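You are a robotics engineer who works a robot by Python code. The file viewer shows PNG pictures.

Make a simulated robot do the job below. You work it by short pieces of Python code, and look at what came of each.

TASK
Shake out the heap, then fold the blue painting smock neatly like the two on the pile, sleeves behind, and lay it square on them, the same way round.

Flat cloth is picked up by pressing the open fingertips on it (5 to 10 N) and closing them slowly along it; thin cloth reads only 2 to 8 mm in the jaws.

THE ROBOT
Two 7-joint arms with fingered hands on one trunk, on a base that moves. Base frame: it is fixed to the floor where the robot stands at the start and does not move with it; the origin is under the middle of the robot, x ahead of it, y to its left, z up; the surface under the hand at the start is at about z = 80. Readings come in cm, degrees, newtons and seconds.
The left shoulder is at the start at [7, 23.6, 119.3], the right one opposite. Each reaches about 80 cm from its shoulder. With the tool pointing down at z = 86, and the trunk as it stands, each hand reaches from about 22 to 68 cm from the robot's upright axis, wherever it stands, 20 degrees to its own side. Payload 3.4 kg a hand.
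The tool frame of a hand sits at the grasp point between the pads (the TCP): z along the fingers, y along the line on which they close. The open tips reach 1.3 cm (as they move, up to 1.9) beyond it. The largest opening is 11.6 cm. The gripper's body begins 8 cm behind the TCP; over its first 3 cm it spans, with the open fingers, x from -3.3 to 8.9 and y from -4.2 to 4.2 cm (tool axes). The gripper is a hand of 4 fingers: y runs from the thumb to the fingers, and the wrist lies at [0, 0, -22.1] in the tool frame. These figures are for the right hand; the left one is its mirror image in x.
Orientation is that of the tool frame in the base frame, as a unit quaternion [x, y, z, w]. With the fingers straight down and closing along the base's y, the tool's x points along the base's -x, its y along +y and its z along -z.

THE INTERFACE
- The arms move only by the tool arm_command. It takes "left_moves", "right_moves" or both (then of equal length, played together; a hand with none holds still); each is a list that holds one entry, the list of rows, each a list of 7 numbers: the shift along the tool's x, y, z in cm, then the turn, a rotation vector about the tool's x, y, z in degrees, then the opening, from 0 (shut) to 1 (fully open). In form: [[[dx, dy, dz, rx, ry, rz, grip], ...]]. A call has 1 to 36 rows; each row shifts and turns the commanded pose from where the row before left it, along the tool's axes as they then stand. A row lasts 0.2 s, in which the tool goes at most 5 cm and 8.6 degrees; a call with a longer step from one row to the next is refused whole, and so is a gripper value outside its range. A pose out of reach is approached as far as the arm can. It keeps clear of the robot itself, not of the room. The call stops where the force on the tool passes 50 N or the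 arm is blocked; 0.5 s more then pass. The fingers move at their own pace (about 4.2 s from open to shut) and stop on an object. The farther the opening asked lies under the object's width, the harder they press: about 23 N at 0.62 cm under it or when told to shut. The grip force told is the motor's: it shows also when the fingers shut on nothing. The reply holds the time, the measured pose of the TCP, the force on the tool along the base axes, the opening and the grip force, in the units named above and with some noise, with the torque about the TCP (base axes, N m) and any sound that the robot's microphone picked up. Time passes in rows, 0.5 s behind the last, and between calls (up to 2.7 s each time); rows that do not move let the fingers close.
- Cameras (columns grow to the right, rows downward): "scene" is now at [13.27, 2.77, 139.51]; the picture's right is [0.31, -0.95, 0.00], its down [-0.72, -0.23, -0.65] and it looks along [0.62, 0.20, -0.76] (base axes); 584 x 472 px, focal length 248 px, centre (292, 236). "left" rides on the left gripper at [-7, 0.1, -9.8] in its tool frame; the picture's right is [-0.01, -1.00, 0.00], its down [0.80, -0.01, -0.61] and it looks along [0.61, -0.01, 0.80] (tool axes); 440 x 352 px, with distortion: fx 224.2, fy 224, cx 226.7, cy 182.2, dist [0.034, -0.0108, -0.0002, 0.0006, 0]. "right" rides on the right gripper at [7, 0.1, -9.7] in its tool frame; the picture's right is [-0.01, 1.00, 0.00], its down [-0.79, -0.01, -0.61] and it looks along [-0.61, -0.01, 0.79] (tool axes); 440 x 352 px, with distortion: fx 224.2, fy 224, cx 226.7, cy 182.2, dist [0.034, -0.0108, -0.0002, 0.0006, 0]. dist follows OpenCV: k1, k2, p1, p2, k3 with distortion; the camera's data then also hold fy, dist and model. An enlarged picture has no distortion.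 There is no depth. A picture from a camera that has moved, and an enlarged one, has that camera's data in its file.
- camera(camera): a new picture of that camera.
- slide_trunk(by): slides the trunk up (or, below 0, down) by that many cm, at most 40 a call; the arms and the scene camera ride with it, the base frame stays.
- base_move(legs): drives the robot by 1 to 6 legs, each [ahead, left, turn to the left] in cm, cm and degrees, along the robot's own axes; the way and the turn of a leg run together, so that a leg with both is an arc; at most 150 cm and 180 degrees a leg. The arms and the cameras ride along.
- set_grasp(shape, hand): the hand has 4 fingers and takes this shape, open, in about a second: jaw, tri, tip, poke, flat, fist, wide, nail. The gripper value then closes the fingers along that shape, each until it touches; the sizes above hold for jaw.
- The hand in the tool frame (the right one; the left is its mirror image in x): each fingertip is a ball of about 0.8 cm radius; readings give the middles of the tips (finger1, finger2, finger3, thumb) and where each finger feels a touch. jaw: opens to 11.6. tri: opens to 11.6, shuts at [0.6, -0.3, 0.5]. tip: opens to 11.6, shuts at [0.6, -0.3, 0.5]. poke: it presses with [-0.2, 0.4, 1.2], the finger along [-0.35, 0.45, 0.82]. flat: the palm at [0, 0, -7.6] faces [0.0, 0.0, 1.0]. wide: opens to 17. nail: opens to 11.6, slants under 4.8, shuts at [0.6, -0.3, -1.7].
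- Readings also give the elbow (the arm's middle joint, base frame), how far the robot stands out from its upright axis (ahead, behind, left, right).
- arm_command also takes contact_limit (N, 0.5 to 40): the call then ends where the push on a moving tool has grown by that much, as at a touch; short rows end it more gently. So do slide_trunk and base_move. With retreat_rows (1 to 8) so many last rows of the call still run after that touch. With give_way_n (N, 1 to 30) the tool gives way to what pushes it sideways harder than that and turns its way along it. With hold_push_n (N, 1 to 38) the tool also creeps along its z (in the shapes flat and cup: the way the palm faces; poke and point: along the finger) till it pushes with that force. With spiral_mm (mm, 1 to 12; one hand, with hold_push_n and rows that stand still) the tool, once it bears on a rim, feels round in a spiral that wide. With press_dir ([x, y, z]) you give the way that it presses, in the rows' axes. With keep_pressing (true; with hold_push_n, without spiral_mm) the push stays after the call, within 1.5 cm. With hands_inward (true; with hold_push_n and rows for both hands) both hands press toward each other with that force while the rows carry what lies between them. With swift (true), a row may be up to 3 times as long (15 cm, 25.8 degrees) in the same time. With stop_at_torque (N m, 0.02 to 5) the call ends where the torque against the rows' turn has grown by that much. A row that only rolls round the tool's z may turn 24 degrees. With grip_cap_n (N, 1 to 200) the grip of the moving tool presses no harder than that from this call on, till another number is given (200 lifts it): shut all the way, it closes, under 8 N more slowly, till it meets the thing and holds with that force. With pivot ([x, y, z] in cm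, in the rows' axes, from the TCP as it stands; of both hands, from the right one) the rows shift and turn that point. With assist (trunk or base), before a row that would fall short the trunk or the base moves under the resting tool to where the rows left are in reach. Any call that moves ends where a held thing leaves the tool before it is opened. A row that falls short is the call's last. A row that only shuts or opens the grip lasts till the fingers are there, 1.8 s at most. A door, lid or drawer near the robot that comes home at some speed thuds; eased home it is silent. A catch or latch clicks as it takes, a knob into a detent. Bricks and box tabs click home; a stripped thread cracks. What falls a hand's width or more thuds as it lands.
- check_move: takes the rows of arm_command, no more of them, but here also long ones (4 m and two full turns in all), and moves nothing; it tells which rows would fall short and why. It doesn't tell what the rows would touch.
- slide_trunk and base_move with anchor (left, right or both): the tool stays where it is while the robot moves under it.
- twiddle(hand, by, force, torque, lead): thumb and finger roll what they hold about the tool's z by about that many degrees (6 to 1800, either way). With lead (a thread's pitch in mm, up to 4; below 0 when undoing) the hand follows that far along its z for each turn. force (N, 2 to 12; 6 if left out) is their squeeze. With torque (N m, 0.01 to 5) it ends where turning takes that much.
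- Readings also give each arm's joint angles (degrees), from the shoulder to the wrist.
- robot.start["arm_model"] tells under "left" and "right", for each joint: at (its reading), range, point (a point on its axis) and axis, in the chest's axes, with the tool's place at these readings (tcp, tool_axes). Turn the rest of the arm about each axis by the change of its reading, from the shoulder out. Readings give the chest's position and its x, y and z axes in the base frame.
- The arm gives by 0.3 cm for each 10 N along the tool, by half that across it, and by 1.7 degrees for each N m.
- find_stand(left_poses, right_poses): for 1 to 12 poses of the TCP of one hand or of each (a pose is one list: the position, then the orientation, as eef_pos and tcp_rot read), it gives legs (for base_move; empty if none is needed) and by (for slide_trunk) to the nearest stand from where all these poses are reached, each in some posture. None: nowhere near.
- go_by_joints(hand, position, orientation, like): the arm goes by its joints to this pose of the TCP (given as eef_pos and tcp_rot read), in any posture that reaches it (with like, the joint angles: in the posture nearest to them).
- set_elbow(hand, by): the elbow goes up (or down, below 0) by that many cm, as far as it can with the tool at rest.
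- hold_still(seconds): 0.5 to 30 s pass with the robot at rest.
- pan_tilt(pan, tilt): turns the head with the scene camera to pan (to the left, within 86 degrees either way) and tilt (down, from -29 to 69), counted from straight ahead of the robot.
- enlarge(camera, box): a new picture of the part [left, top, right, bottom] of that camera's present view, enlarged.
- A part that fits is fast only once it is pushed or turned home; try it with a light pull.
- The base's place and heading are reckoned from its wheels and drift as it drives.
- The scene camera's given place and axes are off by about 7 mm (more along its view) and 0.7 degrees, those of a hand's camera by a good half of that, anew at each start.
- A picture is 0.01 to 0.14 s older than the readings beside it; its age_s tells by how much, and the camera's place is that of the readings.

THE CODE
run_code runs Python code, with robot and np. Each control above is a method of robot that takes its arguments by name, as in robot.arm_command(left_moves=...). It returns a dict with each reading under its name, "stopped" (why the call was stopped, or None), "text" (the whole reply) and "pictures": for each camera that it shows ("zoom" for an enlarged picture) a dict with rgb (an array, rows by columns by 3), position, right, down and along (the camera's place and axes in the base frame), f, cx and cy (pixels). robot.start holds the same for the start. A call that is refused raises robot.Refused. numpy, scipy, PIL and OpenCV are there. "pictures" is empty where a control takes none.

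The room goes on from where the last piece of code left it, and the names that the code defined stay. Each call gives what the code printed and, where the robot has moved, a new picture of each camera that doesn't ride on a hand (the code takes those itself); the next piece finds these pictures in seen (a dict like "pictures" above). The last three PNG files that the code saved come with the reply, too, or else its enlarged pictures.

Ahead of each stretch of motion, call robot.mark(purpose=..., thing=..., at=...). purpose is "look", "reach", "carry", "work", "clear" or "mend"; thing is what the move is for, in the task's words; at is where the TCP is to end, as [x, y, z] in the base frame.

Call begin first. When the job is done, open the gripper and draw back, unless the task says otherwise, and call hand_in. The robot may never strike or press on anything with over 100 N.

Request:
begin()

```text
The code runs in /workdir/runs/start0.
clock: 0.0
left_eef_pos: [38.72, 41.8, 113.74]
left_tcp_rot: [-0.001, 1.0, -0.001, -0.001]
left_force: [0.0, 0.0, 0.0]
left_ft_torque: [0.0, 0.0, 0.0]
left_gripper_width: 11.59
left_grip_force: 0.1
left_shape: jaw
left_fingertips: [[-1.92, 6.65, 0.53], [1.92, 6.64, 0.54], [1.88, -6.62, 0.5], [-1.93, -6.57, 0.46]]
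left_joint angles: [2.8, 112.8, 12.3, 104.5, -63.9, 98.0, -71.6]
left_elbow: [9.2, 48.6, 130.6]
right_eef_pos: [49.62, 1.19, 115.6]
right_tcp_rot: [0.001, 1.0, -0.003, 0.001]
right_force: [0.0, 0.0, 0.0]
right_ft_torque: [0.0, 0.0, 0.0]
right_gripper_width: 11.59
right_grip_force: 0.0
right_shape: jaw
right_fingertips: [[1.91, 6.59, 0.57], [-1.95, 6.59, 0.5], [-1.91, -6.56, 0.5], [1.89, -6.6, 0.43]]
right_joint angles: [125.6, 2.7, -109.4, 62.4, -51.4, 93.1, 144.6]
right_elbow: [29.9, -22.2, 134.5]
trunk travel left (down, up): [-69.9, 24.1]
robot x, y, heading: [0.22, 0.02, -0.1]
stands out: [55.0, 26.0, 56.0, 30.0]
chest position: [0.29, 0.19, 119.26]
chest axes: [[1.0, 0.0, -0.0024], [0.0, 1.0, -0.0016], [0.0024, 0.0016, 1.0]]
head pan, tilt: [17.8, 49.0]
at 0 s; pictures: scene
```

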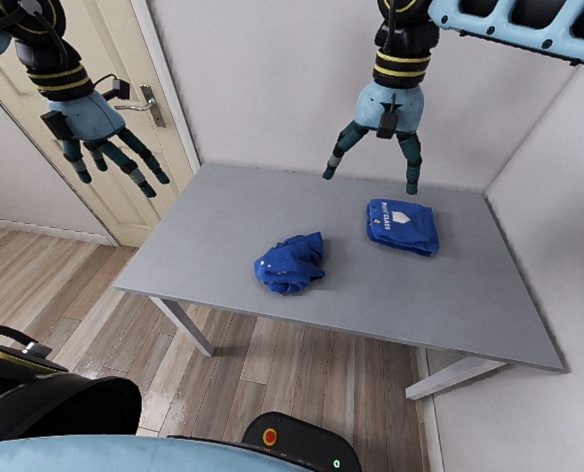

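```python
print(robot.start.keys())
print(robot.start['arm_model'])
p=robot.start['pictures']['scene']
print({k:v for k,v in p.items() if k!='rgb'})
from PIL import Image
r=robot.enlarge(camera='scene',box=[350,180,460,270]); Image.fromarray(r['pictures']['zoom']['rgb']).save('pile.png'); print(r['text'])
zp=r['pictures']['zoom']
r=robot.enlarge(camera='scene',box=[235,215,345,305]); Image.fromarray(r['pictures']['zoom']['rgb']).save('heap.png'); print(r['text'])
zh=r['pictures']['zoom']
print({k:v for k,v in zh.items() if k!='rgb'}, zh['rgb'].shape)
```

```text
dict_keys(['stopped', 'text', 'clock', 'left_eef_pos', 'left_tcp_rot', 'left_force', 'left_ft_torque', 'left_gripper_width', 'left_grip_force', 'left_shape', 'left_fingertips', 'left_joint angles', 'left_elbow', 'right_eef_pos', 'right_tcp_rot', 'right_force', 'right_ft_torque', 'right_gripper_width', 'right_grip_force', 'right_shape', 'right_fingertips', 'right_joint angles', 'right_elbow', 'trunk travel left (down, up)', 'robot x, y, heading', 'stands out', 'chest position', 'chest axes', 'head pan, tilt', 'pictures', 'arm_model'])
{'left': {'at': [2.83, 112.81, 12.34, 104.54, -63.86, 97.97, -71.6], 'range': [[-66.0, 170.0], [-23.0, 147.0], [-147.0, 147.0], [2.0, 144.0], [-164.0, 164.0], [-115.0, 115.0], [-172.0, 172.0]], 'point': [[6.71, 16.73, 0.05], [6.71, 23.42, 0.06], [6.55, 30.98, 3.25], [8.93, 48.37, 11.4], [18.69, 47.84, 14.03], [38.08, 41.41, 16.96], [38.1, 41.41, 11.46]], 'axis': [[0.0, -1.0, -0.0016], [0.9987, -0.0001, 0.0518], [0.0201, -0.9212, -0.3886], [0.2601, 0.3801, -0.8876], [-0.9395, 0.3118, -0.1418], [0.3147, 0.9492, 0.0023], [-0.0036, -0.0012, 1.0]], 'slides': [False, False, False, False, False, False, False], 'tcp': [38.16, 41.43, -5.18], 'tool_axes': [[-1.0, -0.0009, -0.0036], [-0.0009,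 1.0, 0.0012], [0.0036, 0.0012, -1.0]]}, 'right': {'at': [125.56, 2.69, -109.36, 62.35, -51.44, 93.13, 144.63], 'range': [[-66.0, 170.0], [-23.0, 147.0], [-147.0, 147.0], [2.0, 144.0], [-164.0, 164.0], [-115.0, 115.0], [-172.0, 172.0]], 'point': [[6.71, -17.11, 0.0], [6.71, -23.8, -0.01], [13.37, -24.19, 4.77], [29.55, -22.4, 15.23], [36.94, -15.88, 17.58], [48.9, 0.89, 18.74], [48.94, 0.88, 13.24]], 'axis': [[0.0, -1.0, -0.0016], [0.5835, 0.0013, -0.8121], [0.8112, -0.0478, 0.5828], [-0.5379, 0.3298, 0.7758], [0.5796, 0.813, 0.0562], [-0.814, 0.5808, -0.0078], [0.0073, -0.0032, -1.0]], 'slides': [False, False, False, False, False, False, False], 'tcp': [49.06, 0.82, -3.4], 'tool_axes': [[-1.0, 0.0025, -0.0073], [0.0025, 1.0, -0.0032], [0.0073, -0.0032, -1.0]]}}
{'position': array([ 13.27,   2.77, 139.51]), 'right': array([ 3.052e-01, -9.523e-01,  8.000e-04]), 'down': array([-0.7201, -0.2313, -0.6542]), 'along': array([ 0.6232,  0.1991, -0.7563]), 'f': 247.7, 'cx': 292.0, 'cy': 236.0, 'age_s': 0.038}
5.24 times; it has an f, cx and cy of its own
5.24 times; it has an f, cx and cy of its own
{'position': array([ 13.27,   2.77, 139.51]), 'right': array([ 3.052e-01, -9.523e-01,  8.000e-04]), 'down': array([-0.7201, -0.2313, -0.6542]), 'along': array([ 0.6232,  0.1991, -0.7563]), 'f': 1299.1, 'cx': 302.5, 'cy': 110.1, 'age_s': 0.038} (472, 584, 3)
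at 0 s; pictures: pile.png, heap.png
```

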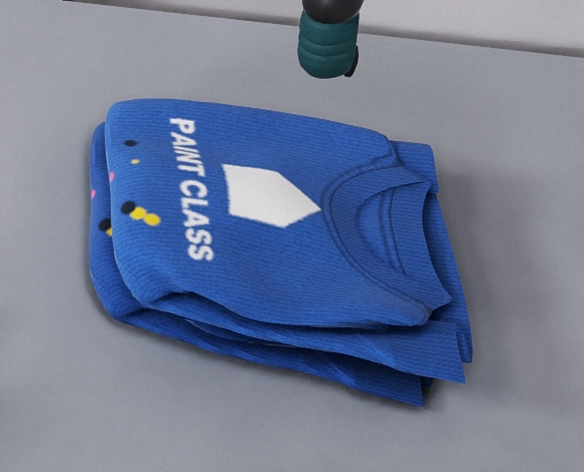

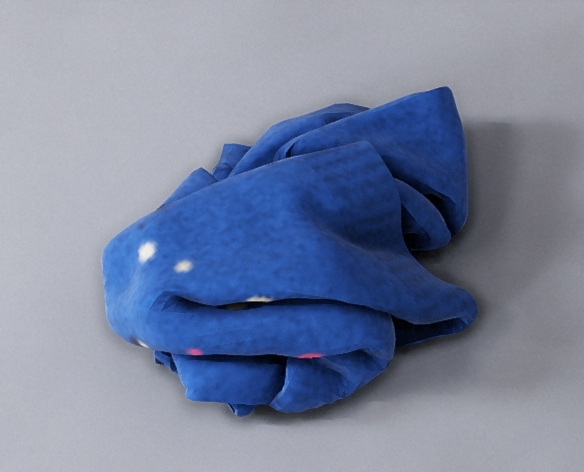

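```python
import cv2
from scipy.spatial.transform import Rotation as Rot
def ray(p,u,v):
    if 'dist' in p and p['dist'] is not None:
        K=np.array([[p['f'],0,p['cx']],[0,p.get('fy',p['f']),p['cy']],[0,0,1]])
        x,y=cv2.undistortPoints(np.array([[[u,v]]],float),K,np.array(p['dist'],float))[0,0]
    else:
        x=(u-p['cx'])/p['f']; y=(v-p['cy'])/p['f']
    d=np.array(p['along'])+x*np.array(p['right'])+y*np.array(p['down'])
    return d/np.linalg.norm(d)
def hit(p,u,v,z=80):
    d=ray(p,u,v); o=np.array(p['position']); return o+d*(z-o[2])/d[2]
def proj(p,X):
    X=np.atleast_2d(np.array(X,float))-np.array(p['position'])
    c=np.stack([X@np.array(p['right']),X@np.array(p['down']),X@np.array(p['along'])],1)
    x=c[:,0]/c[:,2]; y=c[:,1]/c[:,2]
    if 'dist' in p and p['dist'] is not None:
        k1,k2,p1,p2,k3=p['dist']; r2=x*x+y*y; s=1+k1*r2+k2*r2*r2
        x,y=x*s+2*p1*x*y+p2*(r2+2*x*x), y*s+p1*(r2+2*y*y)+2*p2*x*y
    return np.stack([p['cx']+p['f']*x,p['cy']+p.get('fy',p['f'])*y],1)
def tri(obs):
    A=np.zeros((3,3));b=np.zeros(3)
    for p,u,v in obs:
        d=ray(p,u,v);M=np.eye(3)-np.outer(d,d);A+=M;b+=M@np.array(p['position'])
    X=np.linalg.solve(A,b)
    return X,[round(float(np.linalg.norm(np.cross(X-np.array(p['position']),ray(p,u,v)))),2) for p,u,v in obs]
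def ortho(p,x0,x1,y0,y1,z=80,s=8,grid=5,name=None):
    # top view, x up, y left
    H=int((x1-x0)*s);W=int((y1-y0)*s)
    yy,xx=np.meshgrid(y1-(np.arange(W)+.5)/s,x1-(np.arange(H)+.5)/s)
    uv=proj(p,np.stack([xx.ravel(),yy.ravel(),np.full(xx.size,z)],1)).astype(np.float32)
    im=cv2.remap(np.ascontiguousarray(p['rgb']),uv[:,0].reshape(H,W),uv[:,1].reshape(H,W),cv2.INTER_CUBIC)
    if grid:
        ov=im.copy()
        for x in np.arange(np.ceil(x0/grid)*grid,x1+.01,grid):
            v=int((x1-x)*s);cv2.line(ov,(0,v),(W,v),(255,255,0),1)
        for y in np.arange(np.ceil(y0/grid)*grid,y1+.01,grid):
            u=int((y1-y)*s);cv2.line(ov,(u,0),(u,H),(255,255,0),1)
        im=cv2.addWeighted(im,.78,ov,.22,0)
        for x in np.arange(np.ceil(x0/grid)*grid,x1+.01,grid):
            cv2.putText(im,'%g'%x,(2,int((x1-x)*s)+4),0,.4,(255,0,0),1)
        for y in np.arange(np.ceil(y0/grid)*grid,y1+.01,grid):
            cv2.putText(im,'%g'%y,(int((y1-y)*s)-10,12),0,.4,(255,0,0),1)
    if name: Image.fromarray(im).save(name)
    return im
np.set_printoptions(precision=2,suppress=True)
p0=robot.start['pictures']['scene']
for uv in [(113,286),(203,164),(484,193),(565,370)]: print(hit(p0,*uv))
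for n,uv in dict(tl=(108,103),tr=(388,137),br=(430,320),bl=(140,300)).items(): print(n,hit(zp,*uv,z=85))
for n,uv in dict(bl=(105,315),br=(422,405),br2=(465,382),fr=(432,145)).items(): print(n,hit(zp,*uv,z=80.5))
for uv in [(103,260),(445,88),(477,310),(240,412)]: print(hit(zh,*uv,z=82))
ortho(p0,25,105,-60,80,name='o.png',s=7,grid=10)
for c in ['left','right']:
    r=robot.camera(camera=c); q=r['pictures'][c]; Image.fromarray(q['rgb']).resize((880,704),Image.LANCZOS).save(c+'.png'); globals()['c0'+c]=q
print({k:v for k,v in q.items() if k!='rgb'})
```

```text
[30.49 59.04 80.  ]
[89.21 66.7  80.  ]
[104.54 -43.47  80.  ]
[ 43.85 -49.57  80.  ]
tl [81.4  -2.72 85.  ]
tr [ 83.47 -19.6   85.  ]
br [ 68.57 -21.41  85.  ]
bl [65.2  -6.21 85.  ]
bl [67.66 -5.08 80.5 ]
br [ 66.42 -22.7   80.5 ]
br2 [ 68.88 -25.09  80.5 ]
fr [ 89.33 -24.22  80.5 ]
[47.37 24.8  82.  ]
[64.9  10.38 82.  ]
[50.41  5.16 82.  ]
[41.2  14.87 82.  ]
{'position': array([ 42.69,   1.24, 125.3 ]), 'right': array([ 0.01,  1.  , -0.01]), 'down': array([ 0.79, -0.01,  0.61]), 'along': array([ 0.61, -0.01, -0.79]), 'f': 224.2, 'cx': 226.7, 'cy': 182.2, 'fy': 224.0, 'dist': array([ 0.03, -0.01, -0.  ,  0.  ,  0.  ]), 'model': 'radial', 'age_s': 0.043}
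at 0 s; pictures: o.png, left.png, right.png
```

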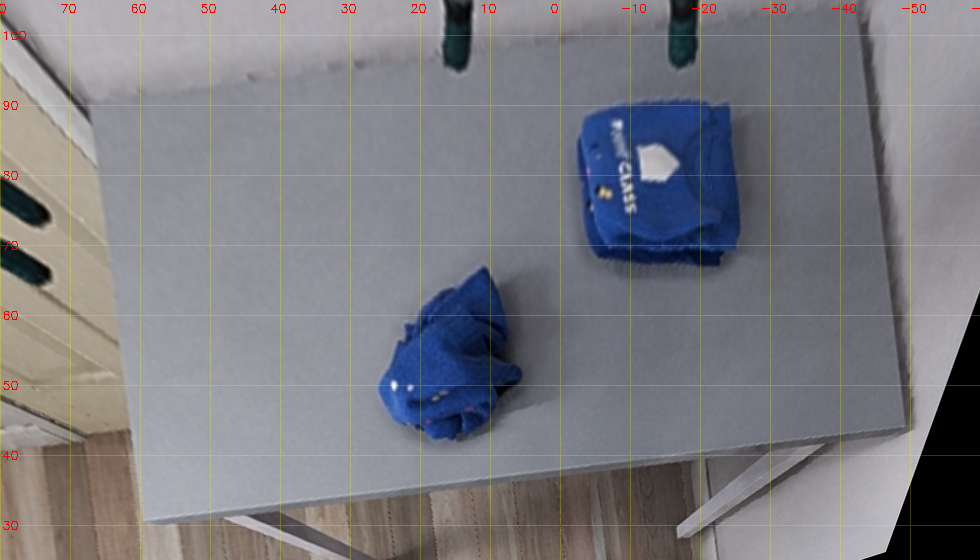

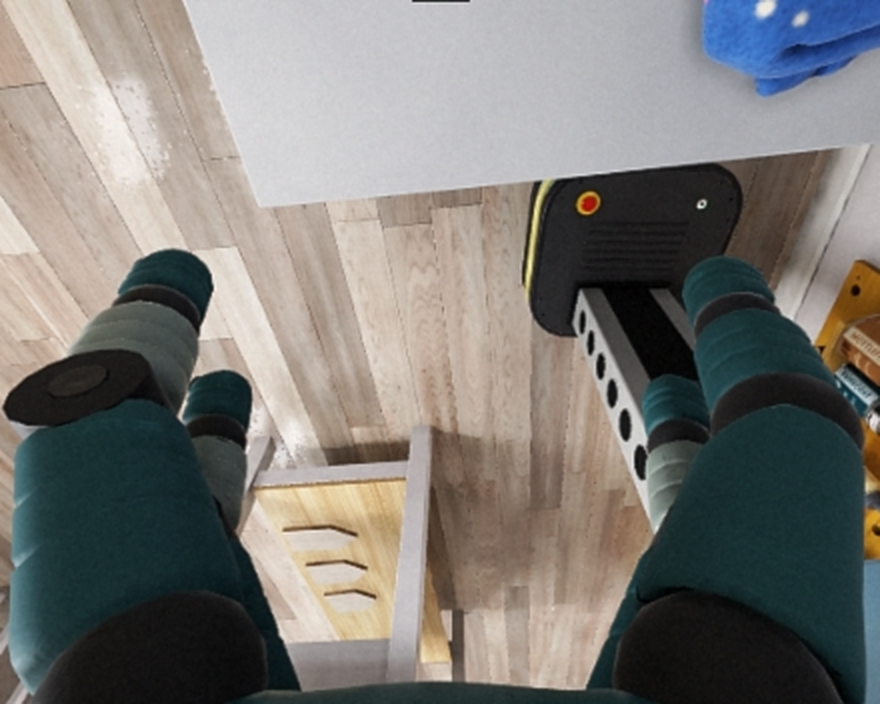

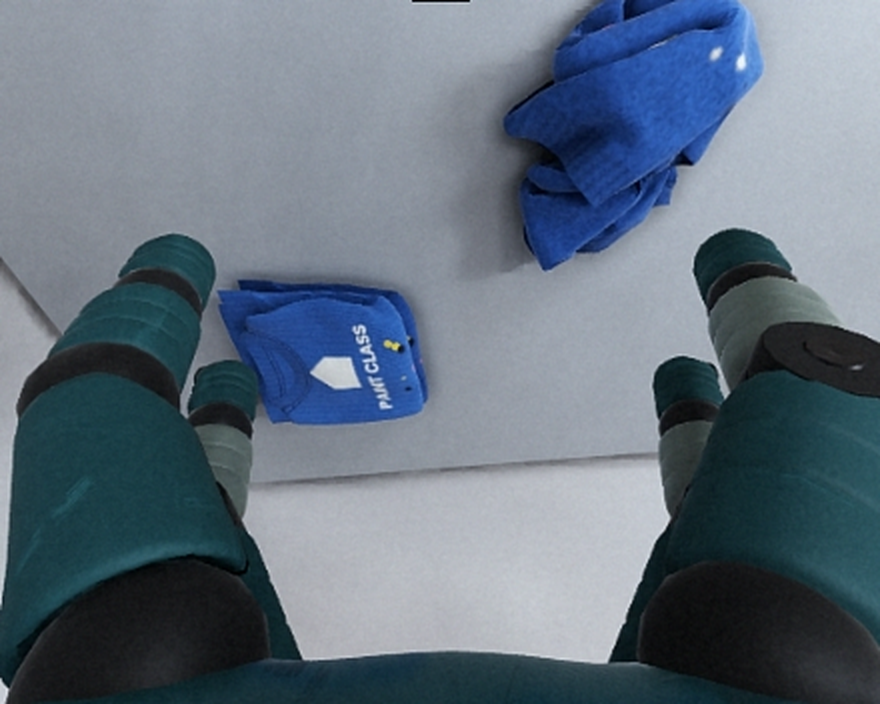

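```python
def zoom(cam,box,name=None):
    q=robot.enlarge(camera=cam,box=[int(b) for b in box])['pictures']['zoom']
    if name: Image.fromarray(q['rgb']).save(name)
    return q
zp2=zoom('right',[100,128,222,226],'a.png')
zh2=zoom('right',[230,0,405,140],'b.png')
zp3=zoom('scene',[360,215,445,265],'c.png')
```

```text
at 0 s; pictures: a.png, b.png, c.png
```

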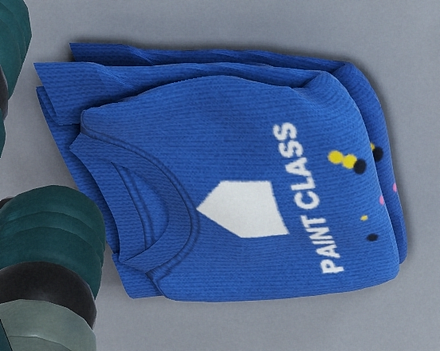

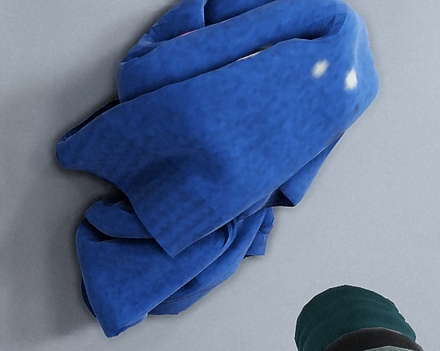

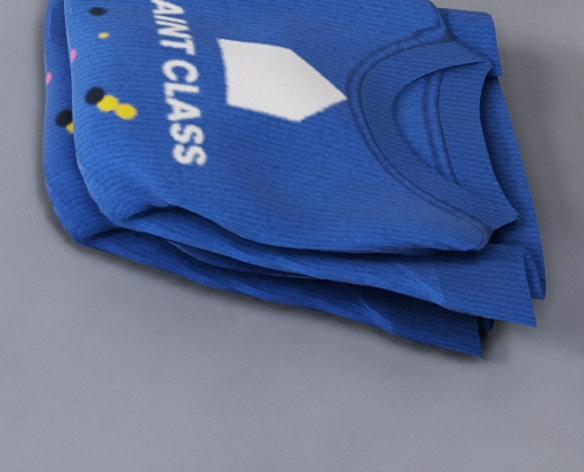

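```python
for n,a,b in [('apex',(321,209),(197,209)),('pent1',(222,164),(289,233)),('pent2',(230,213),(271,181)),('yellow',(152,219),(335,157)),('blk',(130,143),(372,237)),('collar near',(452,302),(69,147)),('collar far',(430,182),(119,254)),('hem near top',(465,382),(34,63)),('hem near bot',(423,405),(70,42)),('hem far',(431,145),(130,297)),('shoulder near',(428,321),(81,110))]:
    print(n,*tri([(zp,*a),(zp2,*b)]))
for n,a,b in [('w1',(147,251),(351,80)),('w2',(183,266),(320,68)),('corner',(368,141),(172,257)),('far',(446,87),(110,337)),('right',(476,312),(57,155))]:
    print(n,*tri([(zh,*a),(zh2,*b)]))
print(tri([(p0,113,286),(c0left,130,103.5)]))
```

```text
apex [ 72.69 -14.78  87.56] [0.04, 0.04]
pent1 [73.97 -9.2  88.27] [0.03, 0.03]
pent2 [70.16 -9.8  88.15] [0.03, 0.03]
yellow [68.6  -5.87 87.97] [0.08, 0.08]
blk [74.65 -4.17 87.86] [0.12, 0.12]
collar near [ 69.18 -22.08  86.04] [0.06, 0.06]
collar far [ 75.73 -20.18  88.33] [0.2, 0.2]
hem near top [ 63.67 -22.42  85.95] [0.1, 0.1]
hem near bot [ 63.59 -21.31  83.59] [0.1, 0.1]
hem far [ 80.34 -20.91  87.36] [0.11, 0.11]
shoulder near [ 65.9  -20.04  87.36] [0.21, 0.21]
w1 [45.63 21.1  86.87] [0.0, 0.0]
w2 [45.02 18.93 87.4 ] [0.0, 0.0]
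corner [55.26 12.64 87.39] [0.04, 0.04]
far [62.04  9.81 85.24] [0.1, 0.1]
right [50.01  5.19 82.43] [0.03, 0.03]
(array([30.83, 60.53, 78.61]), [0.16, 0.16])
at 0 s; pictures: none, as the robot has not moved
```

```python
a=zoom('right',[245,45,345,125],'a.png')
b=zoom('scene',[270,225,335,280],'b.png')
c=zoom('left',[340,0,440,60],'c.png')
for n,q in [('a',a),('b',b)]:
    im=q['rgb'].astype(float); im=np.clip((im/170)**0.7*255,0,255).astype(np.uint8)
    Image.fromarray(im).resize((im.shape[1]*2,im.shape[0]*2),Image.LANCZOS).save(n+'.png')
```

```text
at 0 s; pictures: c.png, a.png, b.png
```

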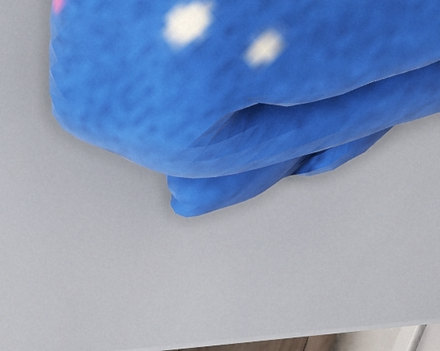

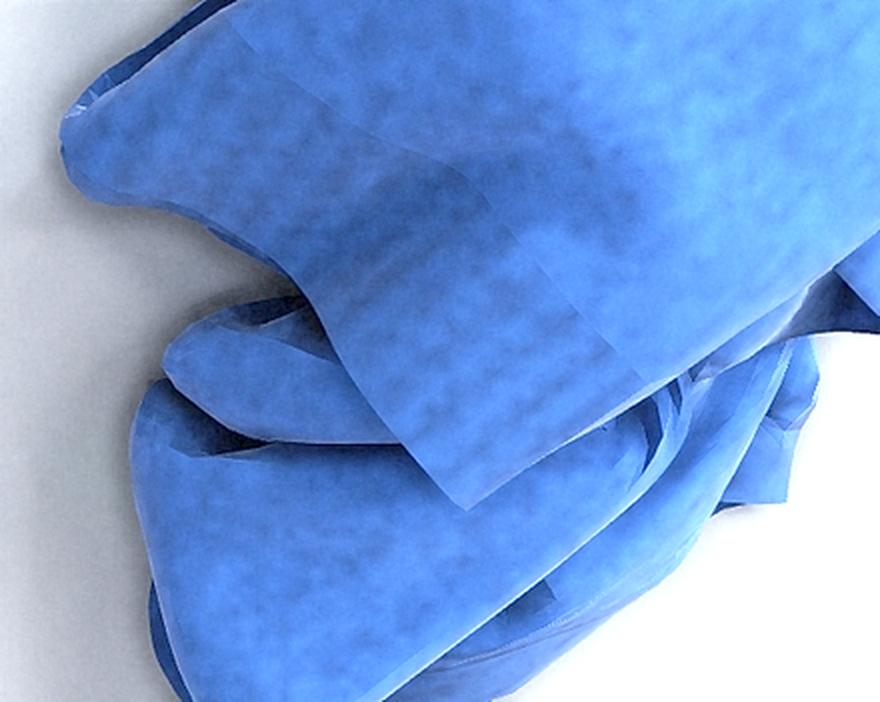

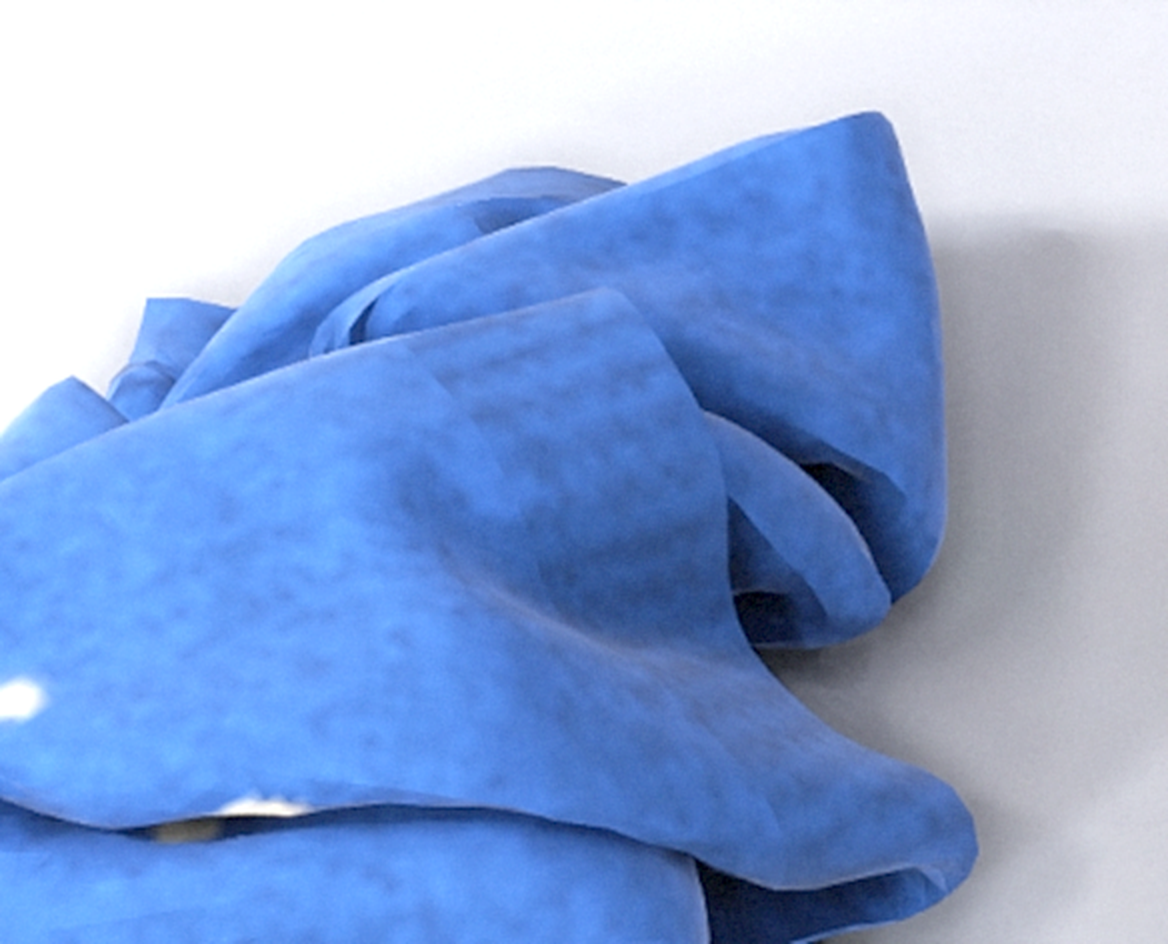

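```python
from scipy.ndimage import gaussian_filter, uniform_filter
def sweep(pa,pb,x0,x1,y0,y1,zs,s=16,win=1.3):
    best=None
    sc=[]
    ims=[]
    for z in zs:
        A=ortho(pa,x0,x1,y0,y1,z,s,0).astype(float).mean(2);B=ortho(pb,x0,x1,y0,y1,z,s,0).astype(float).mean(2)
        A=np.log(A+10);B=np.log(B+10)
        A=gaussian_filter(A,1)-gaussian_filter(A,s*.4);B=gaussian_filter(B,1)-gaussian_filter(B,s*.4)
        A=np.tanh(A/.03);B=np.tanh(B/.03)
        g=lambda I:gaussian_filter(I,win*s/2)
        sc.append(g(A*B)/np.sqrt(g(A*A)*g(B*B)+1e-9))
    sc=np.array(sc);return zs[sc.argmax(0)],sc.max(0)
Z,S=sweep(a,b,48,64,4,20,np.arange(80,89.5,.15))
print('    ',' '.join('%4d'%y for y in range(19,4,-1)))
for x in range(63,48,-1):
    print(x,' ',' '.join(('%4.1f'%Z[(64-x)*16,(20-y)*16] if S[(64-x)*16,(20-y)*16]>.55 else '   .') for y in range(19,4,-1)))
i1=ortho(a,46,64,2,22,87,28,2);i2=ortho(b,46,64,2,22,87,28,2)
Image.fromarray(np.hstack([i1,i2])).save('o.png')
print(hit(p0,210,353,0),hit(p0,410,395,0),hit(p0,290,413,25))
```

```text
19   18   17   16   15   14   13   12   11   10    9    8    7    6    5
63      .    .    .    .    .    .    .    .    .    .    .    .    .    .    .
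62   88.6    .    .    .    .    .    .    .    .    .    .    .    .    .    .
61   88.9 89.5 89.5    .    .    .    .    .    .    .    .    .    .    .    .
60   88.9 89.5 89.5    .    .    .    .    .    .    .    .    . 81.4    .    .
59   88.9 89.3 89.5    .    .    .    .    .    .    .    .    .    .    . 84.7
58   88.6 89.2 89.5    .    .    .    .    .    .    .    .    .    .    . 85.4
57   88.6 89.2 89.5    .    .    .    .    .    .    .    .    .    . 82.9 85.6
56      .    .    . 86.3    .    .    .    .    .    . 85.1    .    . 83.0 85.1
55      .    .    .    .    .    .    .    .    .    . 85.1 84.2    .    . 84.8
54      .    .    .    .    .    . 87.8 87.5    .    . 84.2 83.8 83.2 82.0 84.7
53      .    .    . 87.7 87.8 87.8 87.8 87.7    .    . 84.2    . 83.2 82.1    .
52      .    .    . 87.8 88.0 88.0 87.8 87.5    .    .    .    . 83.5 83.2 83.0
51      .    .    . 88.1 88.1 88.0 87.7    .    .    .    .    . 83.6    . 82.1
50      .    . 88.0 88.0 88.0 87.8 87.5 86.8    .    .    .    .    .    . 82.9
49      .    . 87.8 87.8 88.0 88.0    .    .    .    .    .    .    .    . 83.3
[37.1  55.81  0.  ] [ 49.62 -45.05   0.  ] [23.2   6.65 25.  ]
at 0 s; pictures: o.png
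```

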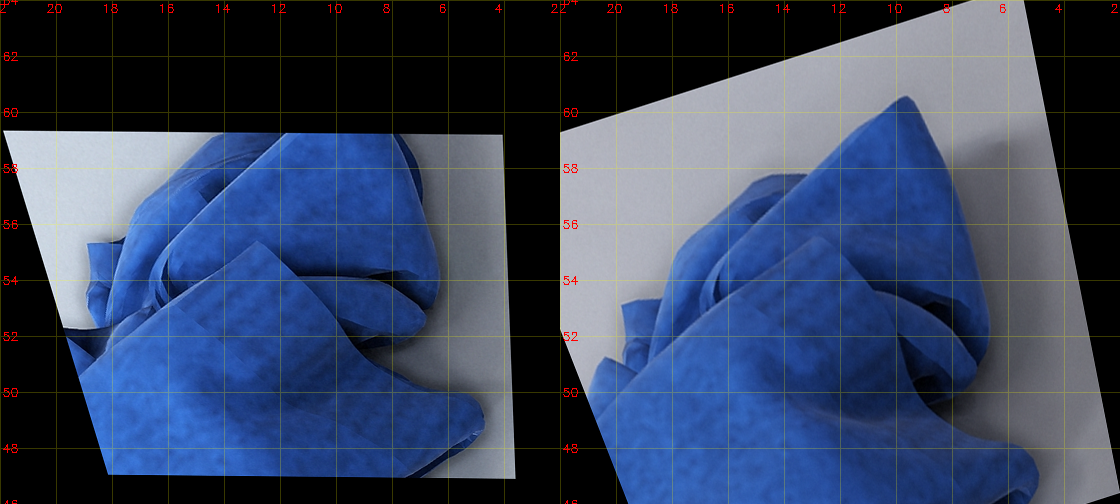

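```python
def curve3d(pa,A,pb,B,n=40):
    B=np.array(B,float);t=np.linspace(0,len(B)-1,n*len(B));Bi=np.stack([np.interp(t,np.arange(len(B)),B[:,k]) for k in (0,1)],1)
    for u in A:
        rs=[tri([(pa,*u),(pb,*v)]) for v in Bi]
        er=[np.linalg.norm(np.cross(r[0]-pa['position'],ray(pa,*u))) for r in rs]
        i=int(np.argmin(er));print(u,rs[i][0],round(er[i],2),Bi[i])
curve3d(a,np.array([(467,510),(400,443),(365,400),(335,355),(298,290),(205,225),(120,205)])/2,b,np.array([(612,288),(660,345),(705,412),(722,500),(735,610),(760,665),(850,745),(930,770)])/2)

from scipy.spatial.transform import Slerp
from scipy.interpolate import PchipInterpolator
ST=dict(robot.start)
GR={'left':1.0,'right':1.0}
def upd(r,show=True):
    for k,v in r.items():
        if k not in('pictures','text'): ST[k]=v
    if show:
        print('t',ST['clock'],'stopped',r.get('stopped'))
        for h in('left','right'):
            print(' ',h,np.array(ST[h+'_eef_pos']),'z',Rot.from_quat(ST[h+'_tcp_rot']).as_matrix()[:,2],'F',ST[h+'_force'],'w',ST[h+'_gripper_width'],'gf',ST[h+'_grip_force'],'J',ST[h+'_joint angles'])
    return r
def pose(h): return np.array(ST[h+'_eef_pos'],float),Rot.from_quat(ST[h+'_tcp_rot'])
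R0=Rot.from_quat([0,1,0,0])
def RZ(d): return Rot.from_euler('z',d,degrees=True)
def down(yaw=0,tx=0,ty=0):
    # yaw about base z; then turns about the tool's x and y
    return RZ(yaw)*R0*Rot.from_euler('x',tx,degrees=True)*Rot.from_euler('y',ty,degrees=True)
def axes(z,y):
    z=np.array(z,float);z/=np.linalg.norm(z);y=np.array(y,float);y-=z*(y@z);y/=np.linalg.norm(y)
    return Rot.from_matrix(np.stack([np.cross(y,z),y,z],1))
def dense(h,wps,smooth=True,m=60):
    P,R=pose(h);Ps=[P]+[np.array(w[0],float) if w[0] is not None else None for w in wps]
    Rs=[R];Gs=[GR[h]]
    for i,w in enumerate(wps):
        if Ps[i+1] is None: Ps[i+1]=Ps[i]
        Rs.append(w[1] if len(w)>1 and w[1] is not None else Rs[-1]);Gs.append(w[2] if len(w)>2 and w[2] is not None else Gs[-1])
    k=np.arange(len(Ps));t=np.linspace(0,k[-1],m*len(wps)+1)
    Ps=np.array(Ps)
    Pd=PchipInterpolator(k,Ps,axis=0)(t) if smooth and len(Ps)>2 else np.stack([np.interp(t,k,Ps[:,j]) for j in range(3)],1)
    return Pd,Slerp(k,Rot.concatenate(Rs))(t),np.interp(t,k,Gs)
def plan(L=None,R=None,v=4.0,w=7.0,smooth=True,ease=True,hold=0,nmin=1,gnow=False):
    D={h:dense(h,x,smooth) for h,x in(('left',L),('right',R)) if x}
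    cost=None
    for h,(P,Q,G) in D.items():
        c=np.maximum(np.linalg.norm(np.diff(P,axis=0),axis=1)/v,np.degrees((Q[:-1].inv()*Q[1:]).magnitude())/w)
        cost=c if cost is None else np.maximum(cost,c)
    cost=cost+1e-6;S=np.r_[0,np.cumsum(cost)]
    n=max(nmin,int(np.ceil(S[-1]))+(2 if ease and S[-1]>2 else 0))
    st=np.ones(n)
    if ease and n>4: st[0]=st[-1]=.35;st[1]=st[-2]=.75
    s=np.cumsum(st)/st.sum()*S[-1];ti=np.interp(s,S,np.arange(len(S)));ti=np.clip(ti,0,len(S)-1)
    out={}
    for h,(P,Q,G) in D.items():
        k=np.arange(len(S));p=np.stack([np.interp(ti,k,P[:,j]) for j in range(3)],1);q=Slerp(k,Q)(ti);g=np.interp(ti,k,G)
        if gnow: g[:]=G[-1]
        pp,qq=P[0],Q[0];rows=[]
        for i in range(n):
            rows.append([*map(float,qq.inv().apply(p[i]-pp)),*map(float,np.degrees((qq.inv()*q[i]).as_rotvec())),float(np.clip(g[i],0,1))]);pp,qq=p[i],q[i]
        rows+=[[0,0,0,0,0,0,rows[-1][6]]]*hold
        out[h]=rows
    return out
def run(out,show=True,**kw):
    n=len(next(iter(out.values())))
    for i in range(0,n,36):
        r=robot.arm_command(**{h+'_moves':[x[i:i+36]] for h,x in out.items()},**kw)
        for h,x in out.items(): GR[h]=x[i:i+36][-1][6]
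        upd(r,show and (i+36>=n or bool(r.get('stopped'))))
        if r.get('stopped'): break
    return r
def go(L=None,R=None,kw={},**k): return run(plan(L,R,**k),**kw)
def chk(L=None,R=None,**k):
    o=plan(L,R,**k);n=len(next(iter(o.values())))
    if n>36: o=plan(L,R,**{**k,'v':k.get('v',4)*n/32,'w':k.get('w',7)*n/32})
    print(n,'rows:',robot.check_move(**{h+'_moves':[x] for h,x in o.items()})['text'])
def cam(c,name=None,k=2):
    q=robot.camera(camera=c)['pictures'][c]
    if name: Image.fromarray(q['rgb']).resize((int(q['rgb'].shape[1]*k),int(q['rgb'].shape[0]*k)),Image.LANCZOS).save(name)
    return q
s_=np.array([-.64,.77,0]);h_=np.array([-.77,-.64,0]);Zv=np.array([0,0,1.])
t=np.radians(48)
Rg=axes(s_*np.sin(t)-Zv*np.cos(t), s_*np.cos(t)+Zv*np.sin(t))
Rg=Rot.from_rotvec(s_*np.radians(-12))*Rg
print(Rg.as_matrix())
Pg=np.array([55.3,12.7,87.3])+h_*3.0+s_*2.0
chk(L=[(Pg-s_*5+Zv*10,Rg,.35),(Pg-s_*4+Zv*.3,Rg),(Pg,Rg)],R=[([44,-24,116],down(45)),(None,),(None,)])
```

```text
[233.5 255. ] [55.29 12.73 87.35] 0.02 [306. 144.]
[200.  221.5] [54.08 11.31 87.23] 0.01 [338.61 185.31]
[182.5 200. ] [53.37 10.61 86.97] 0.0 [353.78 212.62]
[167.5 177.5] [52.83 10.18 85.97] 0.01 [360.68 248.34]
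[149. 145.] [52.06  9.67 84.32] 0.0 [367.17 302.24]
[102.5 112.5] [51.12  7.95 83.23] 0.01 [409.76 358.96]
[ 60.  102.5] [50.77  6.28 83.16] 0.0 [458.86 383.08]
[[-0.75 -0.55 -0.37]
 [-0.63  0.42  0.66]
 [-0.21  0.73 -0.65]]
18 rows: left hand would fall short: row 8, 9, 10, 11, 12, 13, 14, 15, 16 (row 8: joint 1, 2 at its end (1 is at the shoulder); short by 2.9 cm and 4.0 degrees; no clear posture reaches the last pose from here; it does with the base 10.0 cm ahead and 0.0 to the left; it does with the tool turned by [-23.0, -19.0, -6.0] degrees about the base axes; with assist the robot looks for a place from which the rows are in reach)
left fingertips at the last pose, as now bent (base frame): [[49.2, 16.5, 92.2], [46.3, 14.1, 91.4], [53.6, 8.7, 81.8], [56.4, 11.0, 82.6]]
right fingertips at the last pose, as now bent (base frame): [[37.9, -20.8, 115.5], [40.5, -18.1, 115.5], [49.9, -27.4, 115.6], [47.2, -30.1, 115.5]]
at 0 s; pictures: scene
```

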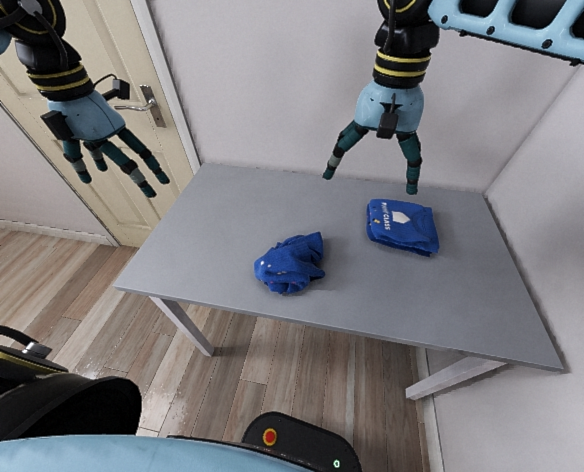

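```python
print('seam');curve3d(a,np.array([(520,475),(600,420),(680,365),(780,300),(870,238)])/2,b,np.array([(612,288),(500,312),(385,340),(280,365),(160,408),(0,485)])/2)
print('lower edge');curve3d(a,np.array([(380,688),(480,615),(580,535),(635,480)])/2,b,np.array([(870,112),(790,133),(620,187),(480,240),(390,275)])/2)
print('lower right edge');curve3d(a,np.array([(190,680),(150,560),(133,440),(200,455),(330,447)])/2,b,np.array([(885,118),(915,200),(940,330),(945,500),(910,570)])/2)
Z,S=sweep(a,b,50,60,6,20,np.arange(82,89,.1),win=1.0)
print('    ',' '.join('%4d'%y for y in range(19,6,-1)))
for x in range(59,50,-1):
    print(x,' ',' '.join(('%4.1f'%Z[(60-x)*16,(20-y)*16] if S[(60-x)*16,(20-y)*16]>.4 else '   .') for y in range(19,6,-1)))
```

```text
seam
[260.  237.5] [54.63 13.61 87.41] 0.01 [273.2  151.03]
[300. 210.] [53.56 14.77 87.71] 0.0 [228.11 161.33]
[340.  182.5] [52.54 15.89 87.97] 0.0 [184.37 171.94]
[390. 150.] [51.5  17.42 87.86] 0.0 [126.69 187.27]
[435. 119.] [50.65 19.   87.2 ] 0.0 [ 70.29 208.67]
lower edge
[190. 344.] [59.04 11.78 86.85] 0.0 [363.82  76.4 ]
[240.  307.5] [57.52 13.51 86.89] 0.0 [300.85  96.96]
[290.  267.5] [55.96 15.17 86.85] 0.0 [238.42 120.62]
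[317.5 240. ] [54.7  15.72 87.53] 0.0 [210.38 131.52]
lower right edge
[ 95. 340.] [59.94  8.37 84.23] 0.0 [463.59 131.68]
[ 75. 280.] [57.78  7.48 82.9 ] 0.0 [471.33 210.28]
[ 66.5 220. ] [54.75  6.8  84.7 ] 0.13 [472.24 250.53]
[100.  227.5] [53.48  7.18 89.8 ] 0.0 [470.43 179.52]
[165.  223.5] [51.4   7.92 96.34] 0.0 [450.04  79.6 ]
       19   18   17   16   15   14   13   12   11   10    9    8    7
59   83.9 84.1 84.2    . 85.9 85.9    . 82.0    . 85.2    .    . 82.3
58   88.5 88.9 88.9    .    . 86.2    . 88.5 85.6 85.5 85.1 88.6 82.8
57   88.6 88.9 88.9    . 86.2 86.4 85.9 88.7 85.7 85.4 85.1 88.9 83.0
56   87.8 88.3    . 86.4 86.4 83.9    .    . 82.9 85.5 85.2 84.7 83.5
55      . 84.8 86.5 86.8 87.0 84.5 87.6 87.4    . 85.7 85.2 84.8 84.0
54   87.9 85.8 87.1    . 87.6 87.7 87.8 87.6 87.4 85.7 84.2 83.2 83.0
53      . 86.2 87.7 87.7 87.8 87.9 87.9 87.6 87.4 85.8 85.4 82.0 83.2
52      .    .    . 87.9 87.9 87.9 87.8 87.5 87.1 84.4 84.2    . 83.4
51      .    . 87.8 88.1 88.1 87.9 87.5 87.3 86.2 84.7    . 83.6 83.6
at 0 s; pictures: none, as the robot has not moved
```

```python
from scipy.optimize import least_squares
AM=robot.start['arm_model']
def fk(h,q):
    m=AM[h];R=Rot.identity();T=np.zeros(3);pts=[]
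    Rm=np.eye(3)
    for i in range(7):
        p=np.array(m['point'][i]);ax=np.array(m['axis'][i])
        pts.append(Rm@p+T)
        Ri=Rot.from_rotvec(ax*np.radians(q[i]-m['at'][i])).as_matrix()
        T=T+Rm@(p-Ri@p);Rm=Rm@Ri
    return Rm@np.array(m['tcp'])+T,Rm@np.array(m['tool_axes']).T,np.array(pts)
def ik(h,P,R,base=None,q0=None,tries=6):
    if base is None: base=(*ST['robot x, y, heading'],ST['chest position'][2])
    B=RZ(base[2]);Pl=B.inv().apply(np.array(P,float)-[base[0],base[1],base[3]]);Rl=(B.inv()*R).as_matrix()
    lo,hi=np.array(AM[h]['range']).T;mid=(lo+hi)/2;rg=(hi-lo)/2
    def f(q):
        p,r,_=fk(h,q);return np.r_[p-Pl,30*Rot.from_matrix(r@Rl.T).as_rotvec(),.15*((q-mid)/rg)**3]
    best=None;rng=np.random.default_rng(0)
    for k in range(tries):
        q=np.array(q0 if q0 is not None else ST[h+'_joint angles'],float) if k==0 else mid+rg*rng.uniform(-.6,.6,7)
        s=least_squares(f,np.clip(q,lo+.1,hi-.1),bounds=(lo,hi),max_nfev=60)
        e=np.linalg.norm(s.fun[:6])
        if best is None or e<best[0]-.05: best=(e,s.x)
        if e<.1: break
    e,q=best
    return round(e,2),q.round(0),round(float(np.min(np.minimum(q-lo,hi-q))),0),(B.apply(fk(h,q)[2][3])+[base[0],base[1],base[3]]).round(0)
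t=np.radians(33)
Rg=Rot.from_rotvec(s_*np.radians(-30))*axes(s_*np.sin(t)-Zv*np.cos(t), s_*np.cos(t)+Zv*np.sin(t))
print(Rg.as_matrix())
Pg=np.array([55.3,12.7,86.4])+h_*2.9+s_*1.6
for bs in [(0,0,0,119),(10,5,7,119),(14,5,7,119),(14,10,7,119),(14,15,7,119),(14,20,7,119),(14,10,7,112),(14,15,7,112)]:
    print(bs,ik('left',Pg,Rg,bs))
print(robot.find_stand(left_poses=[[*Pg,*Rg.as_quat()]])['text'])
```

```text
[[-0.67 -0.75 -0.03]
 [-0.55  0.47  0.69]
 [-0.5   0.47 -0.73]]
(0, 0, 0, 119) (np.float64(0.0), array([ 45., -23., -19.,  45., 138., 114., -22.]), 0.0, array([ 26.,  12., 103.]))
(10, 5, 7, 119) (np.float64(0.0), array([  82.,  -17., -116.,   59.,  -97.,  107.,   29.]), 6.0, array([ 40.,  22., 114.]))
(14, 5, 7, 119) (np.float64(0.0), array([  86.,  -15., -118.,   71.,  -91.,  106.,   38.]), 8.0, array([ 44.,  23., 116.]))
(14, 10, 7, 119) (np.float64(0.0), array([  76.,  -23., -110.,   56., -103.,  114.,   33.]), 0.0, array([ 42.,  24., 112.]))
(14, 15, 7, 119) (np.float64(3.55), array([  73.,  -23., -103.,   58., -109.,  115.,   35.]), 0.0, array([ 42.,  29., 111.]))
(14, 20, 7, 119) (np.float64(7.32), array([  70.,  -23.,  -99.,   60., -114.,  115.,   36.]), 0.0, array([ 42.,  34., 111.]))
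(14, 10, 7, 112) (np.float64(0.0), array([  94.,  -23., -114.,   65.,  -82.,  111.,   36.]), 0.0, array([ 43.,  24., 113.]))
(14, 15, 7, 112) (np.float64(3.27), array([  88.,  -23., -105.,   64.,  -92.,  115.,   37.]), 0.0, array([ 43.,  29., 111.]))
legs: [[15.0, 0.0, 0.0]]
by: 0.0
at 0 s; pictures: scene
```

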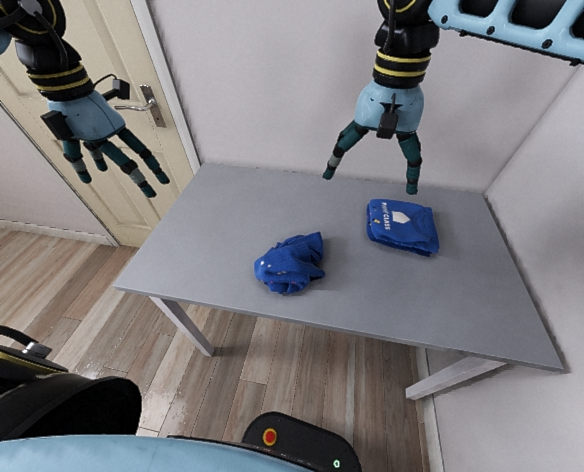

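```python
print(ik('right',Pg,Rg))
zg=Rg.as_matrix()[:,2]
Ppre=Pg-zg*0.5-s_*3.0+Zv*4.5-zg*2
chk(R=[(Ppre,Rg,.33),(Pg,Rg)])
robot.mark(purpose='reach',thing='hem corner of the blue painting smock',at=list(map(float,Pg)))
go(R=[(Ppre,Rg,.33)],gnow=True,v=3.5,w=6)
q1=cam('right','a.png')
print(ST['right_fingertips'])
print(proj(q1,[[55.3,12.7,87.35],[53.37,10.61,86.97],[52.06,9.67,84.32]])*2)
```

```text
(np.float64(0.0), array([ 67.,   8., -85.,  60., -75.,  50.,  77.]), 31.0, array([ 32., -25., 109.]))
14 rows: every row is in reach
right fingertips at the last pose, as now bent (base frame): [[45.7, 14.4, 88.3], [48.3, 16.5, 90.2], [58.1, 10.3, 83.9], [55.6, 8.2, 82.0]]
t 4.0 stopped None
  left [ 38.7   41.75 113.76] z [-0. -0. -1.] F [0.1, 0.0, 0.0] w 11.59 gf 0.1 J [2.9, 112.8, 12.3, 104.5, -63.8, 98.1, -71.6]
  right [54.01  7.95 92.78] z [-0.02  0.69 -0.73] F [0.5, -0.3, -0.4] w 3.74 gf 0.1 J [82.0, 17.3, -96.9, 68.4, -57.8, 48.6, 76.1]
[[1.97, 2.73, 0.42], [-1.89, 2.67, 0.49], [-1.89, -2.71, 0.4], [1.94, -2.68, 0.49]]
[[424.65 262.82]
 [427.24 205.87]
 [403.96 110.07]]
at 4 s; pictures: scene, a.png
```

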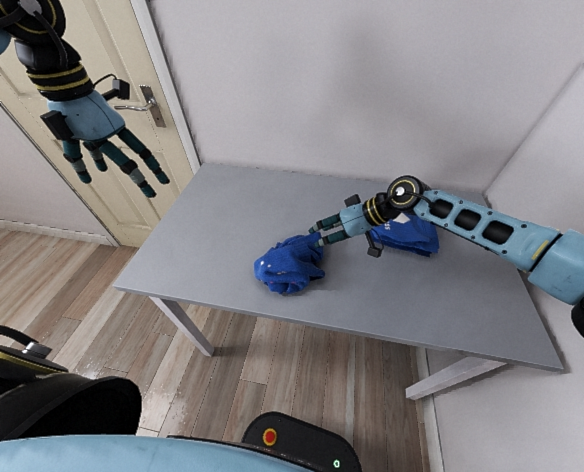

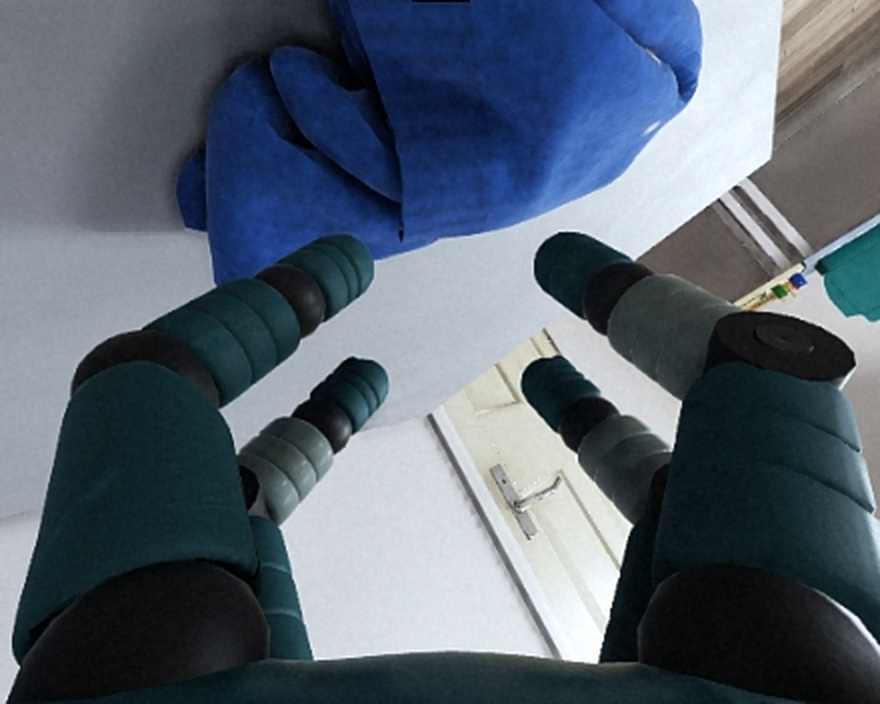

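```python
def tips(h):
    P,R=pose(h);return R.apply(np.array(ST[h+'_fingertips']))+P
print(proj(q1,tips('right'))*2)
print(tri([(q1,200.5,120),(a,233.5,255)]),tri([(q1,200.5,120),(b,306,144)]),tri([(q1,200.5,120),(a,233.5,255),(b,306,144)]))
z1=zoom('right',[120,10,290,146],'a.png')
im=z1['rgb'].astype(float); im=np.clip((im/150)**0.7*255,0,255).astype(np.uint8)
Image.fromarray(im).resize((im.shape[1]*2,im.shape[0]*2),Image.LANCZOS).save('a.png')
zs=zoom('scene',[280,200,380,280],'b.png')
print(proj(zs,tips('right')))
```

```text
[[567.25 274.79]
 [546.1  391.17]
 [367.35 394.37]
 [349.67 276.58]]
(array([55.95, 13.35, 85.36]), [0.0, 0.0]) (array([56.01, 12.9 , 85.91]), [0.34, 0.34]) (array([55.93, 13.01, 85.9 ]), [0.31, 0.24, 0.4])
[[214.01 269.39]
 [182.4  182.74]
 [258.92 169.21]
 [286.78 250.9 ]]
at 4 s; pictures: a.png, b.png
```

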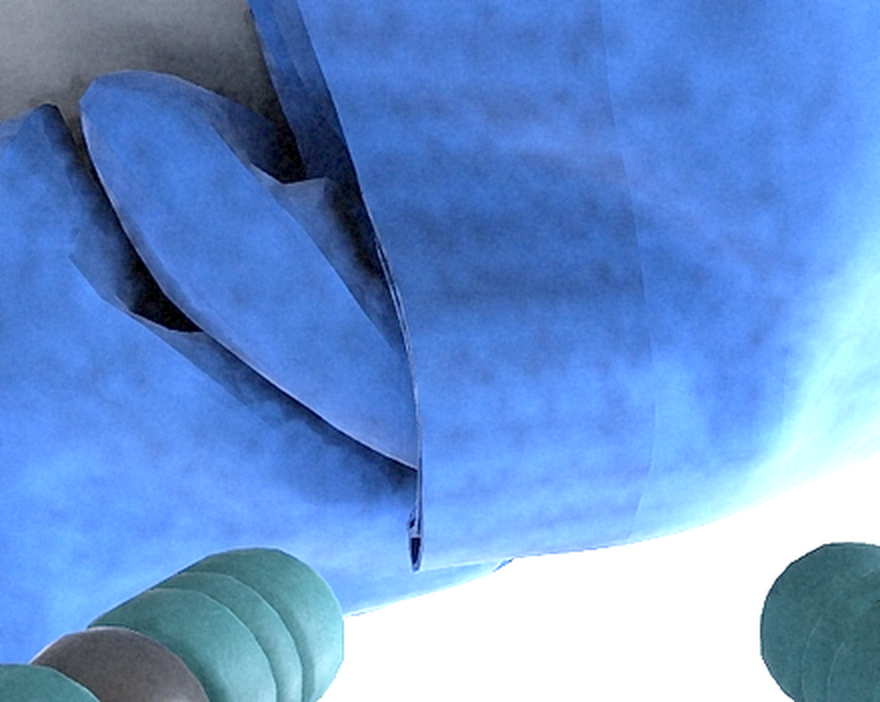

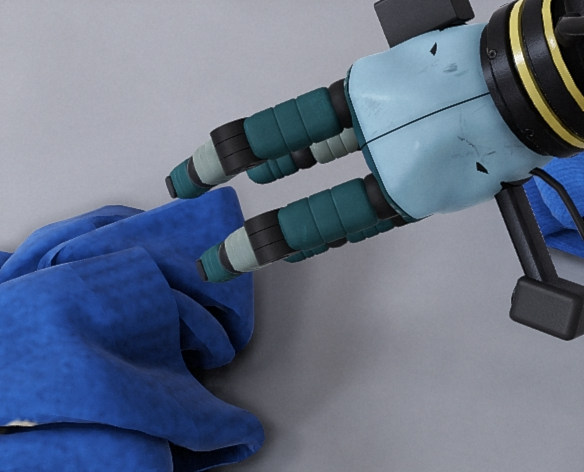

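```python
b2=zoom('scene',[270,225,335,280])
Image.fromarray(np.hstack([b['rgb'],b2['rgb']])).save('b.png')
zt=zoom('right',[140,95,310,230],'a.png')
Image.fromarray(zt['rgb']).resize((880,704),Image.LANCZOS).save('a.png')
print(proj(zt,tips('right'))*2, zt['f']*2*.8/np.linalg.norm(tips('right')-zt['position'],axis=1))
zw=zoom('right',[290,0,380,90],'c.png')
print(zw['rgb'].shape)
```

```text
[[743.75 219.61]
 [689.48 521.59]
 [225.19 529.95]
 [179.67 224.02]] [79.78 67.42 67.77 79.46]
(351, 440, 3)
at 4 s; pictures: b.png, a.png, c.png
```

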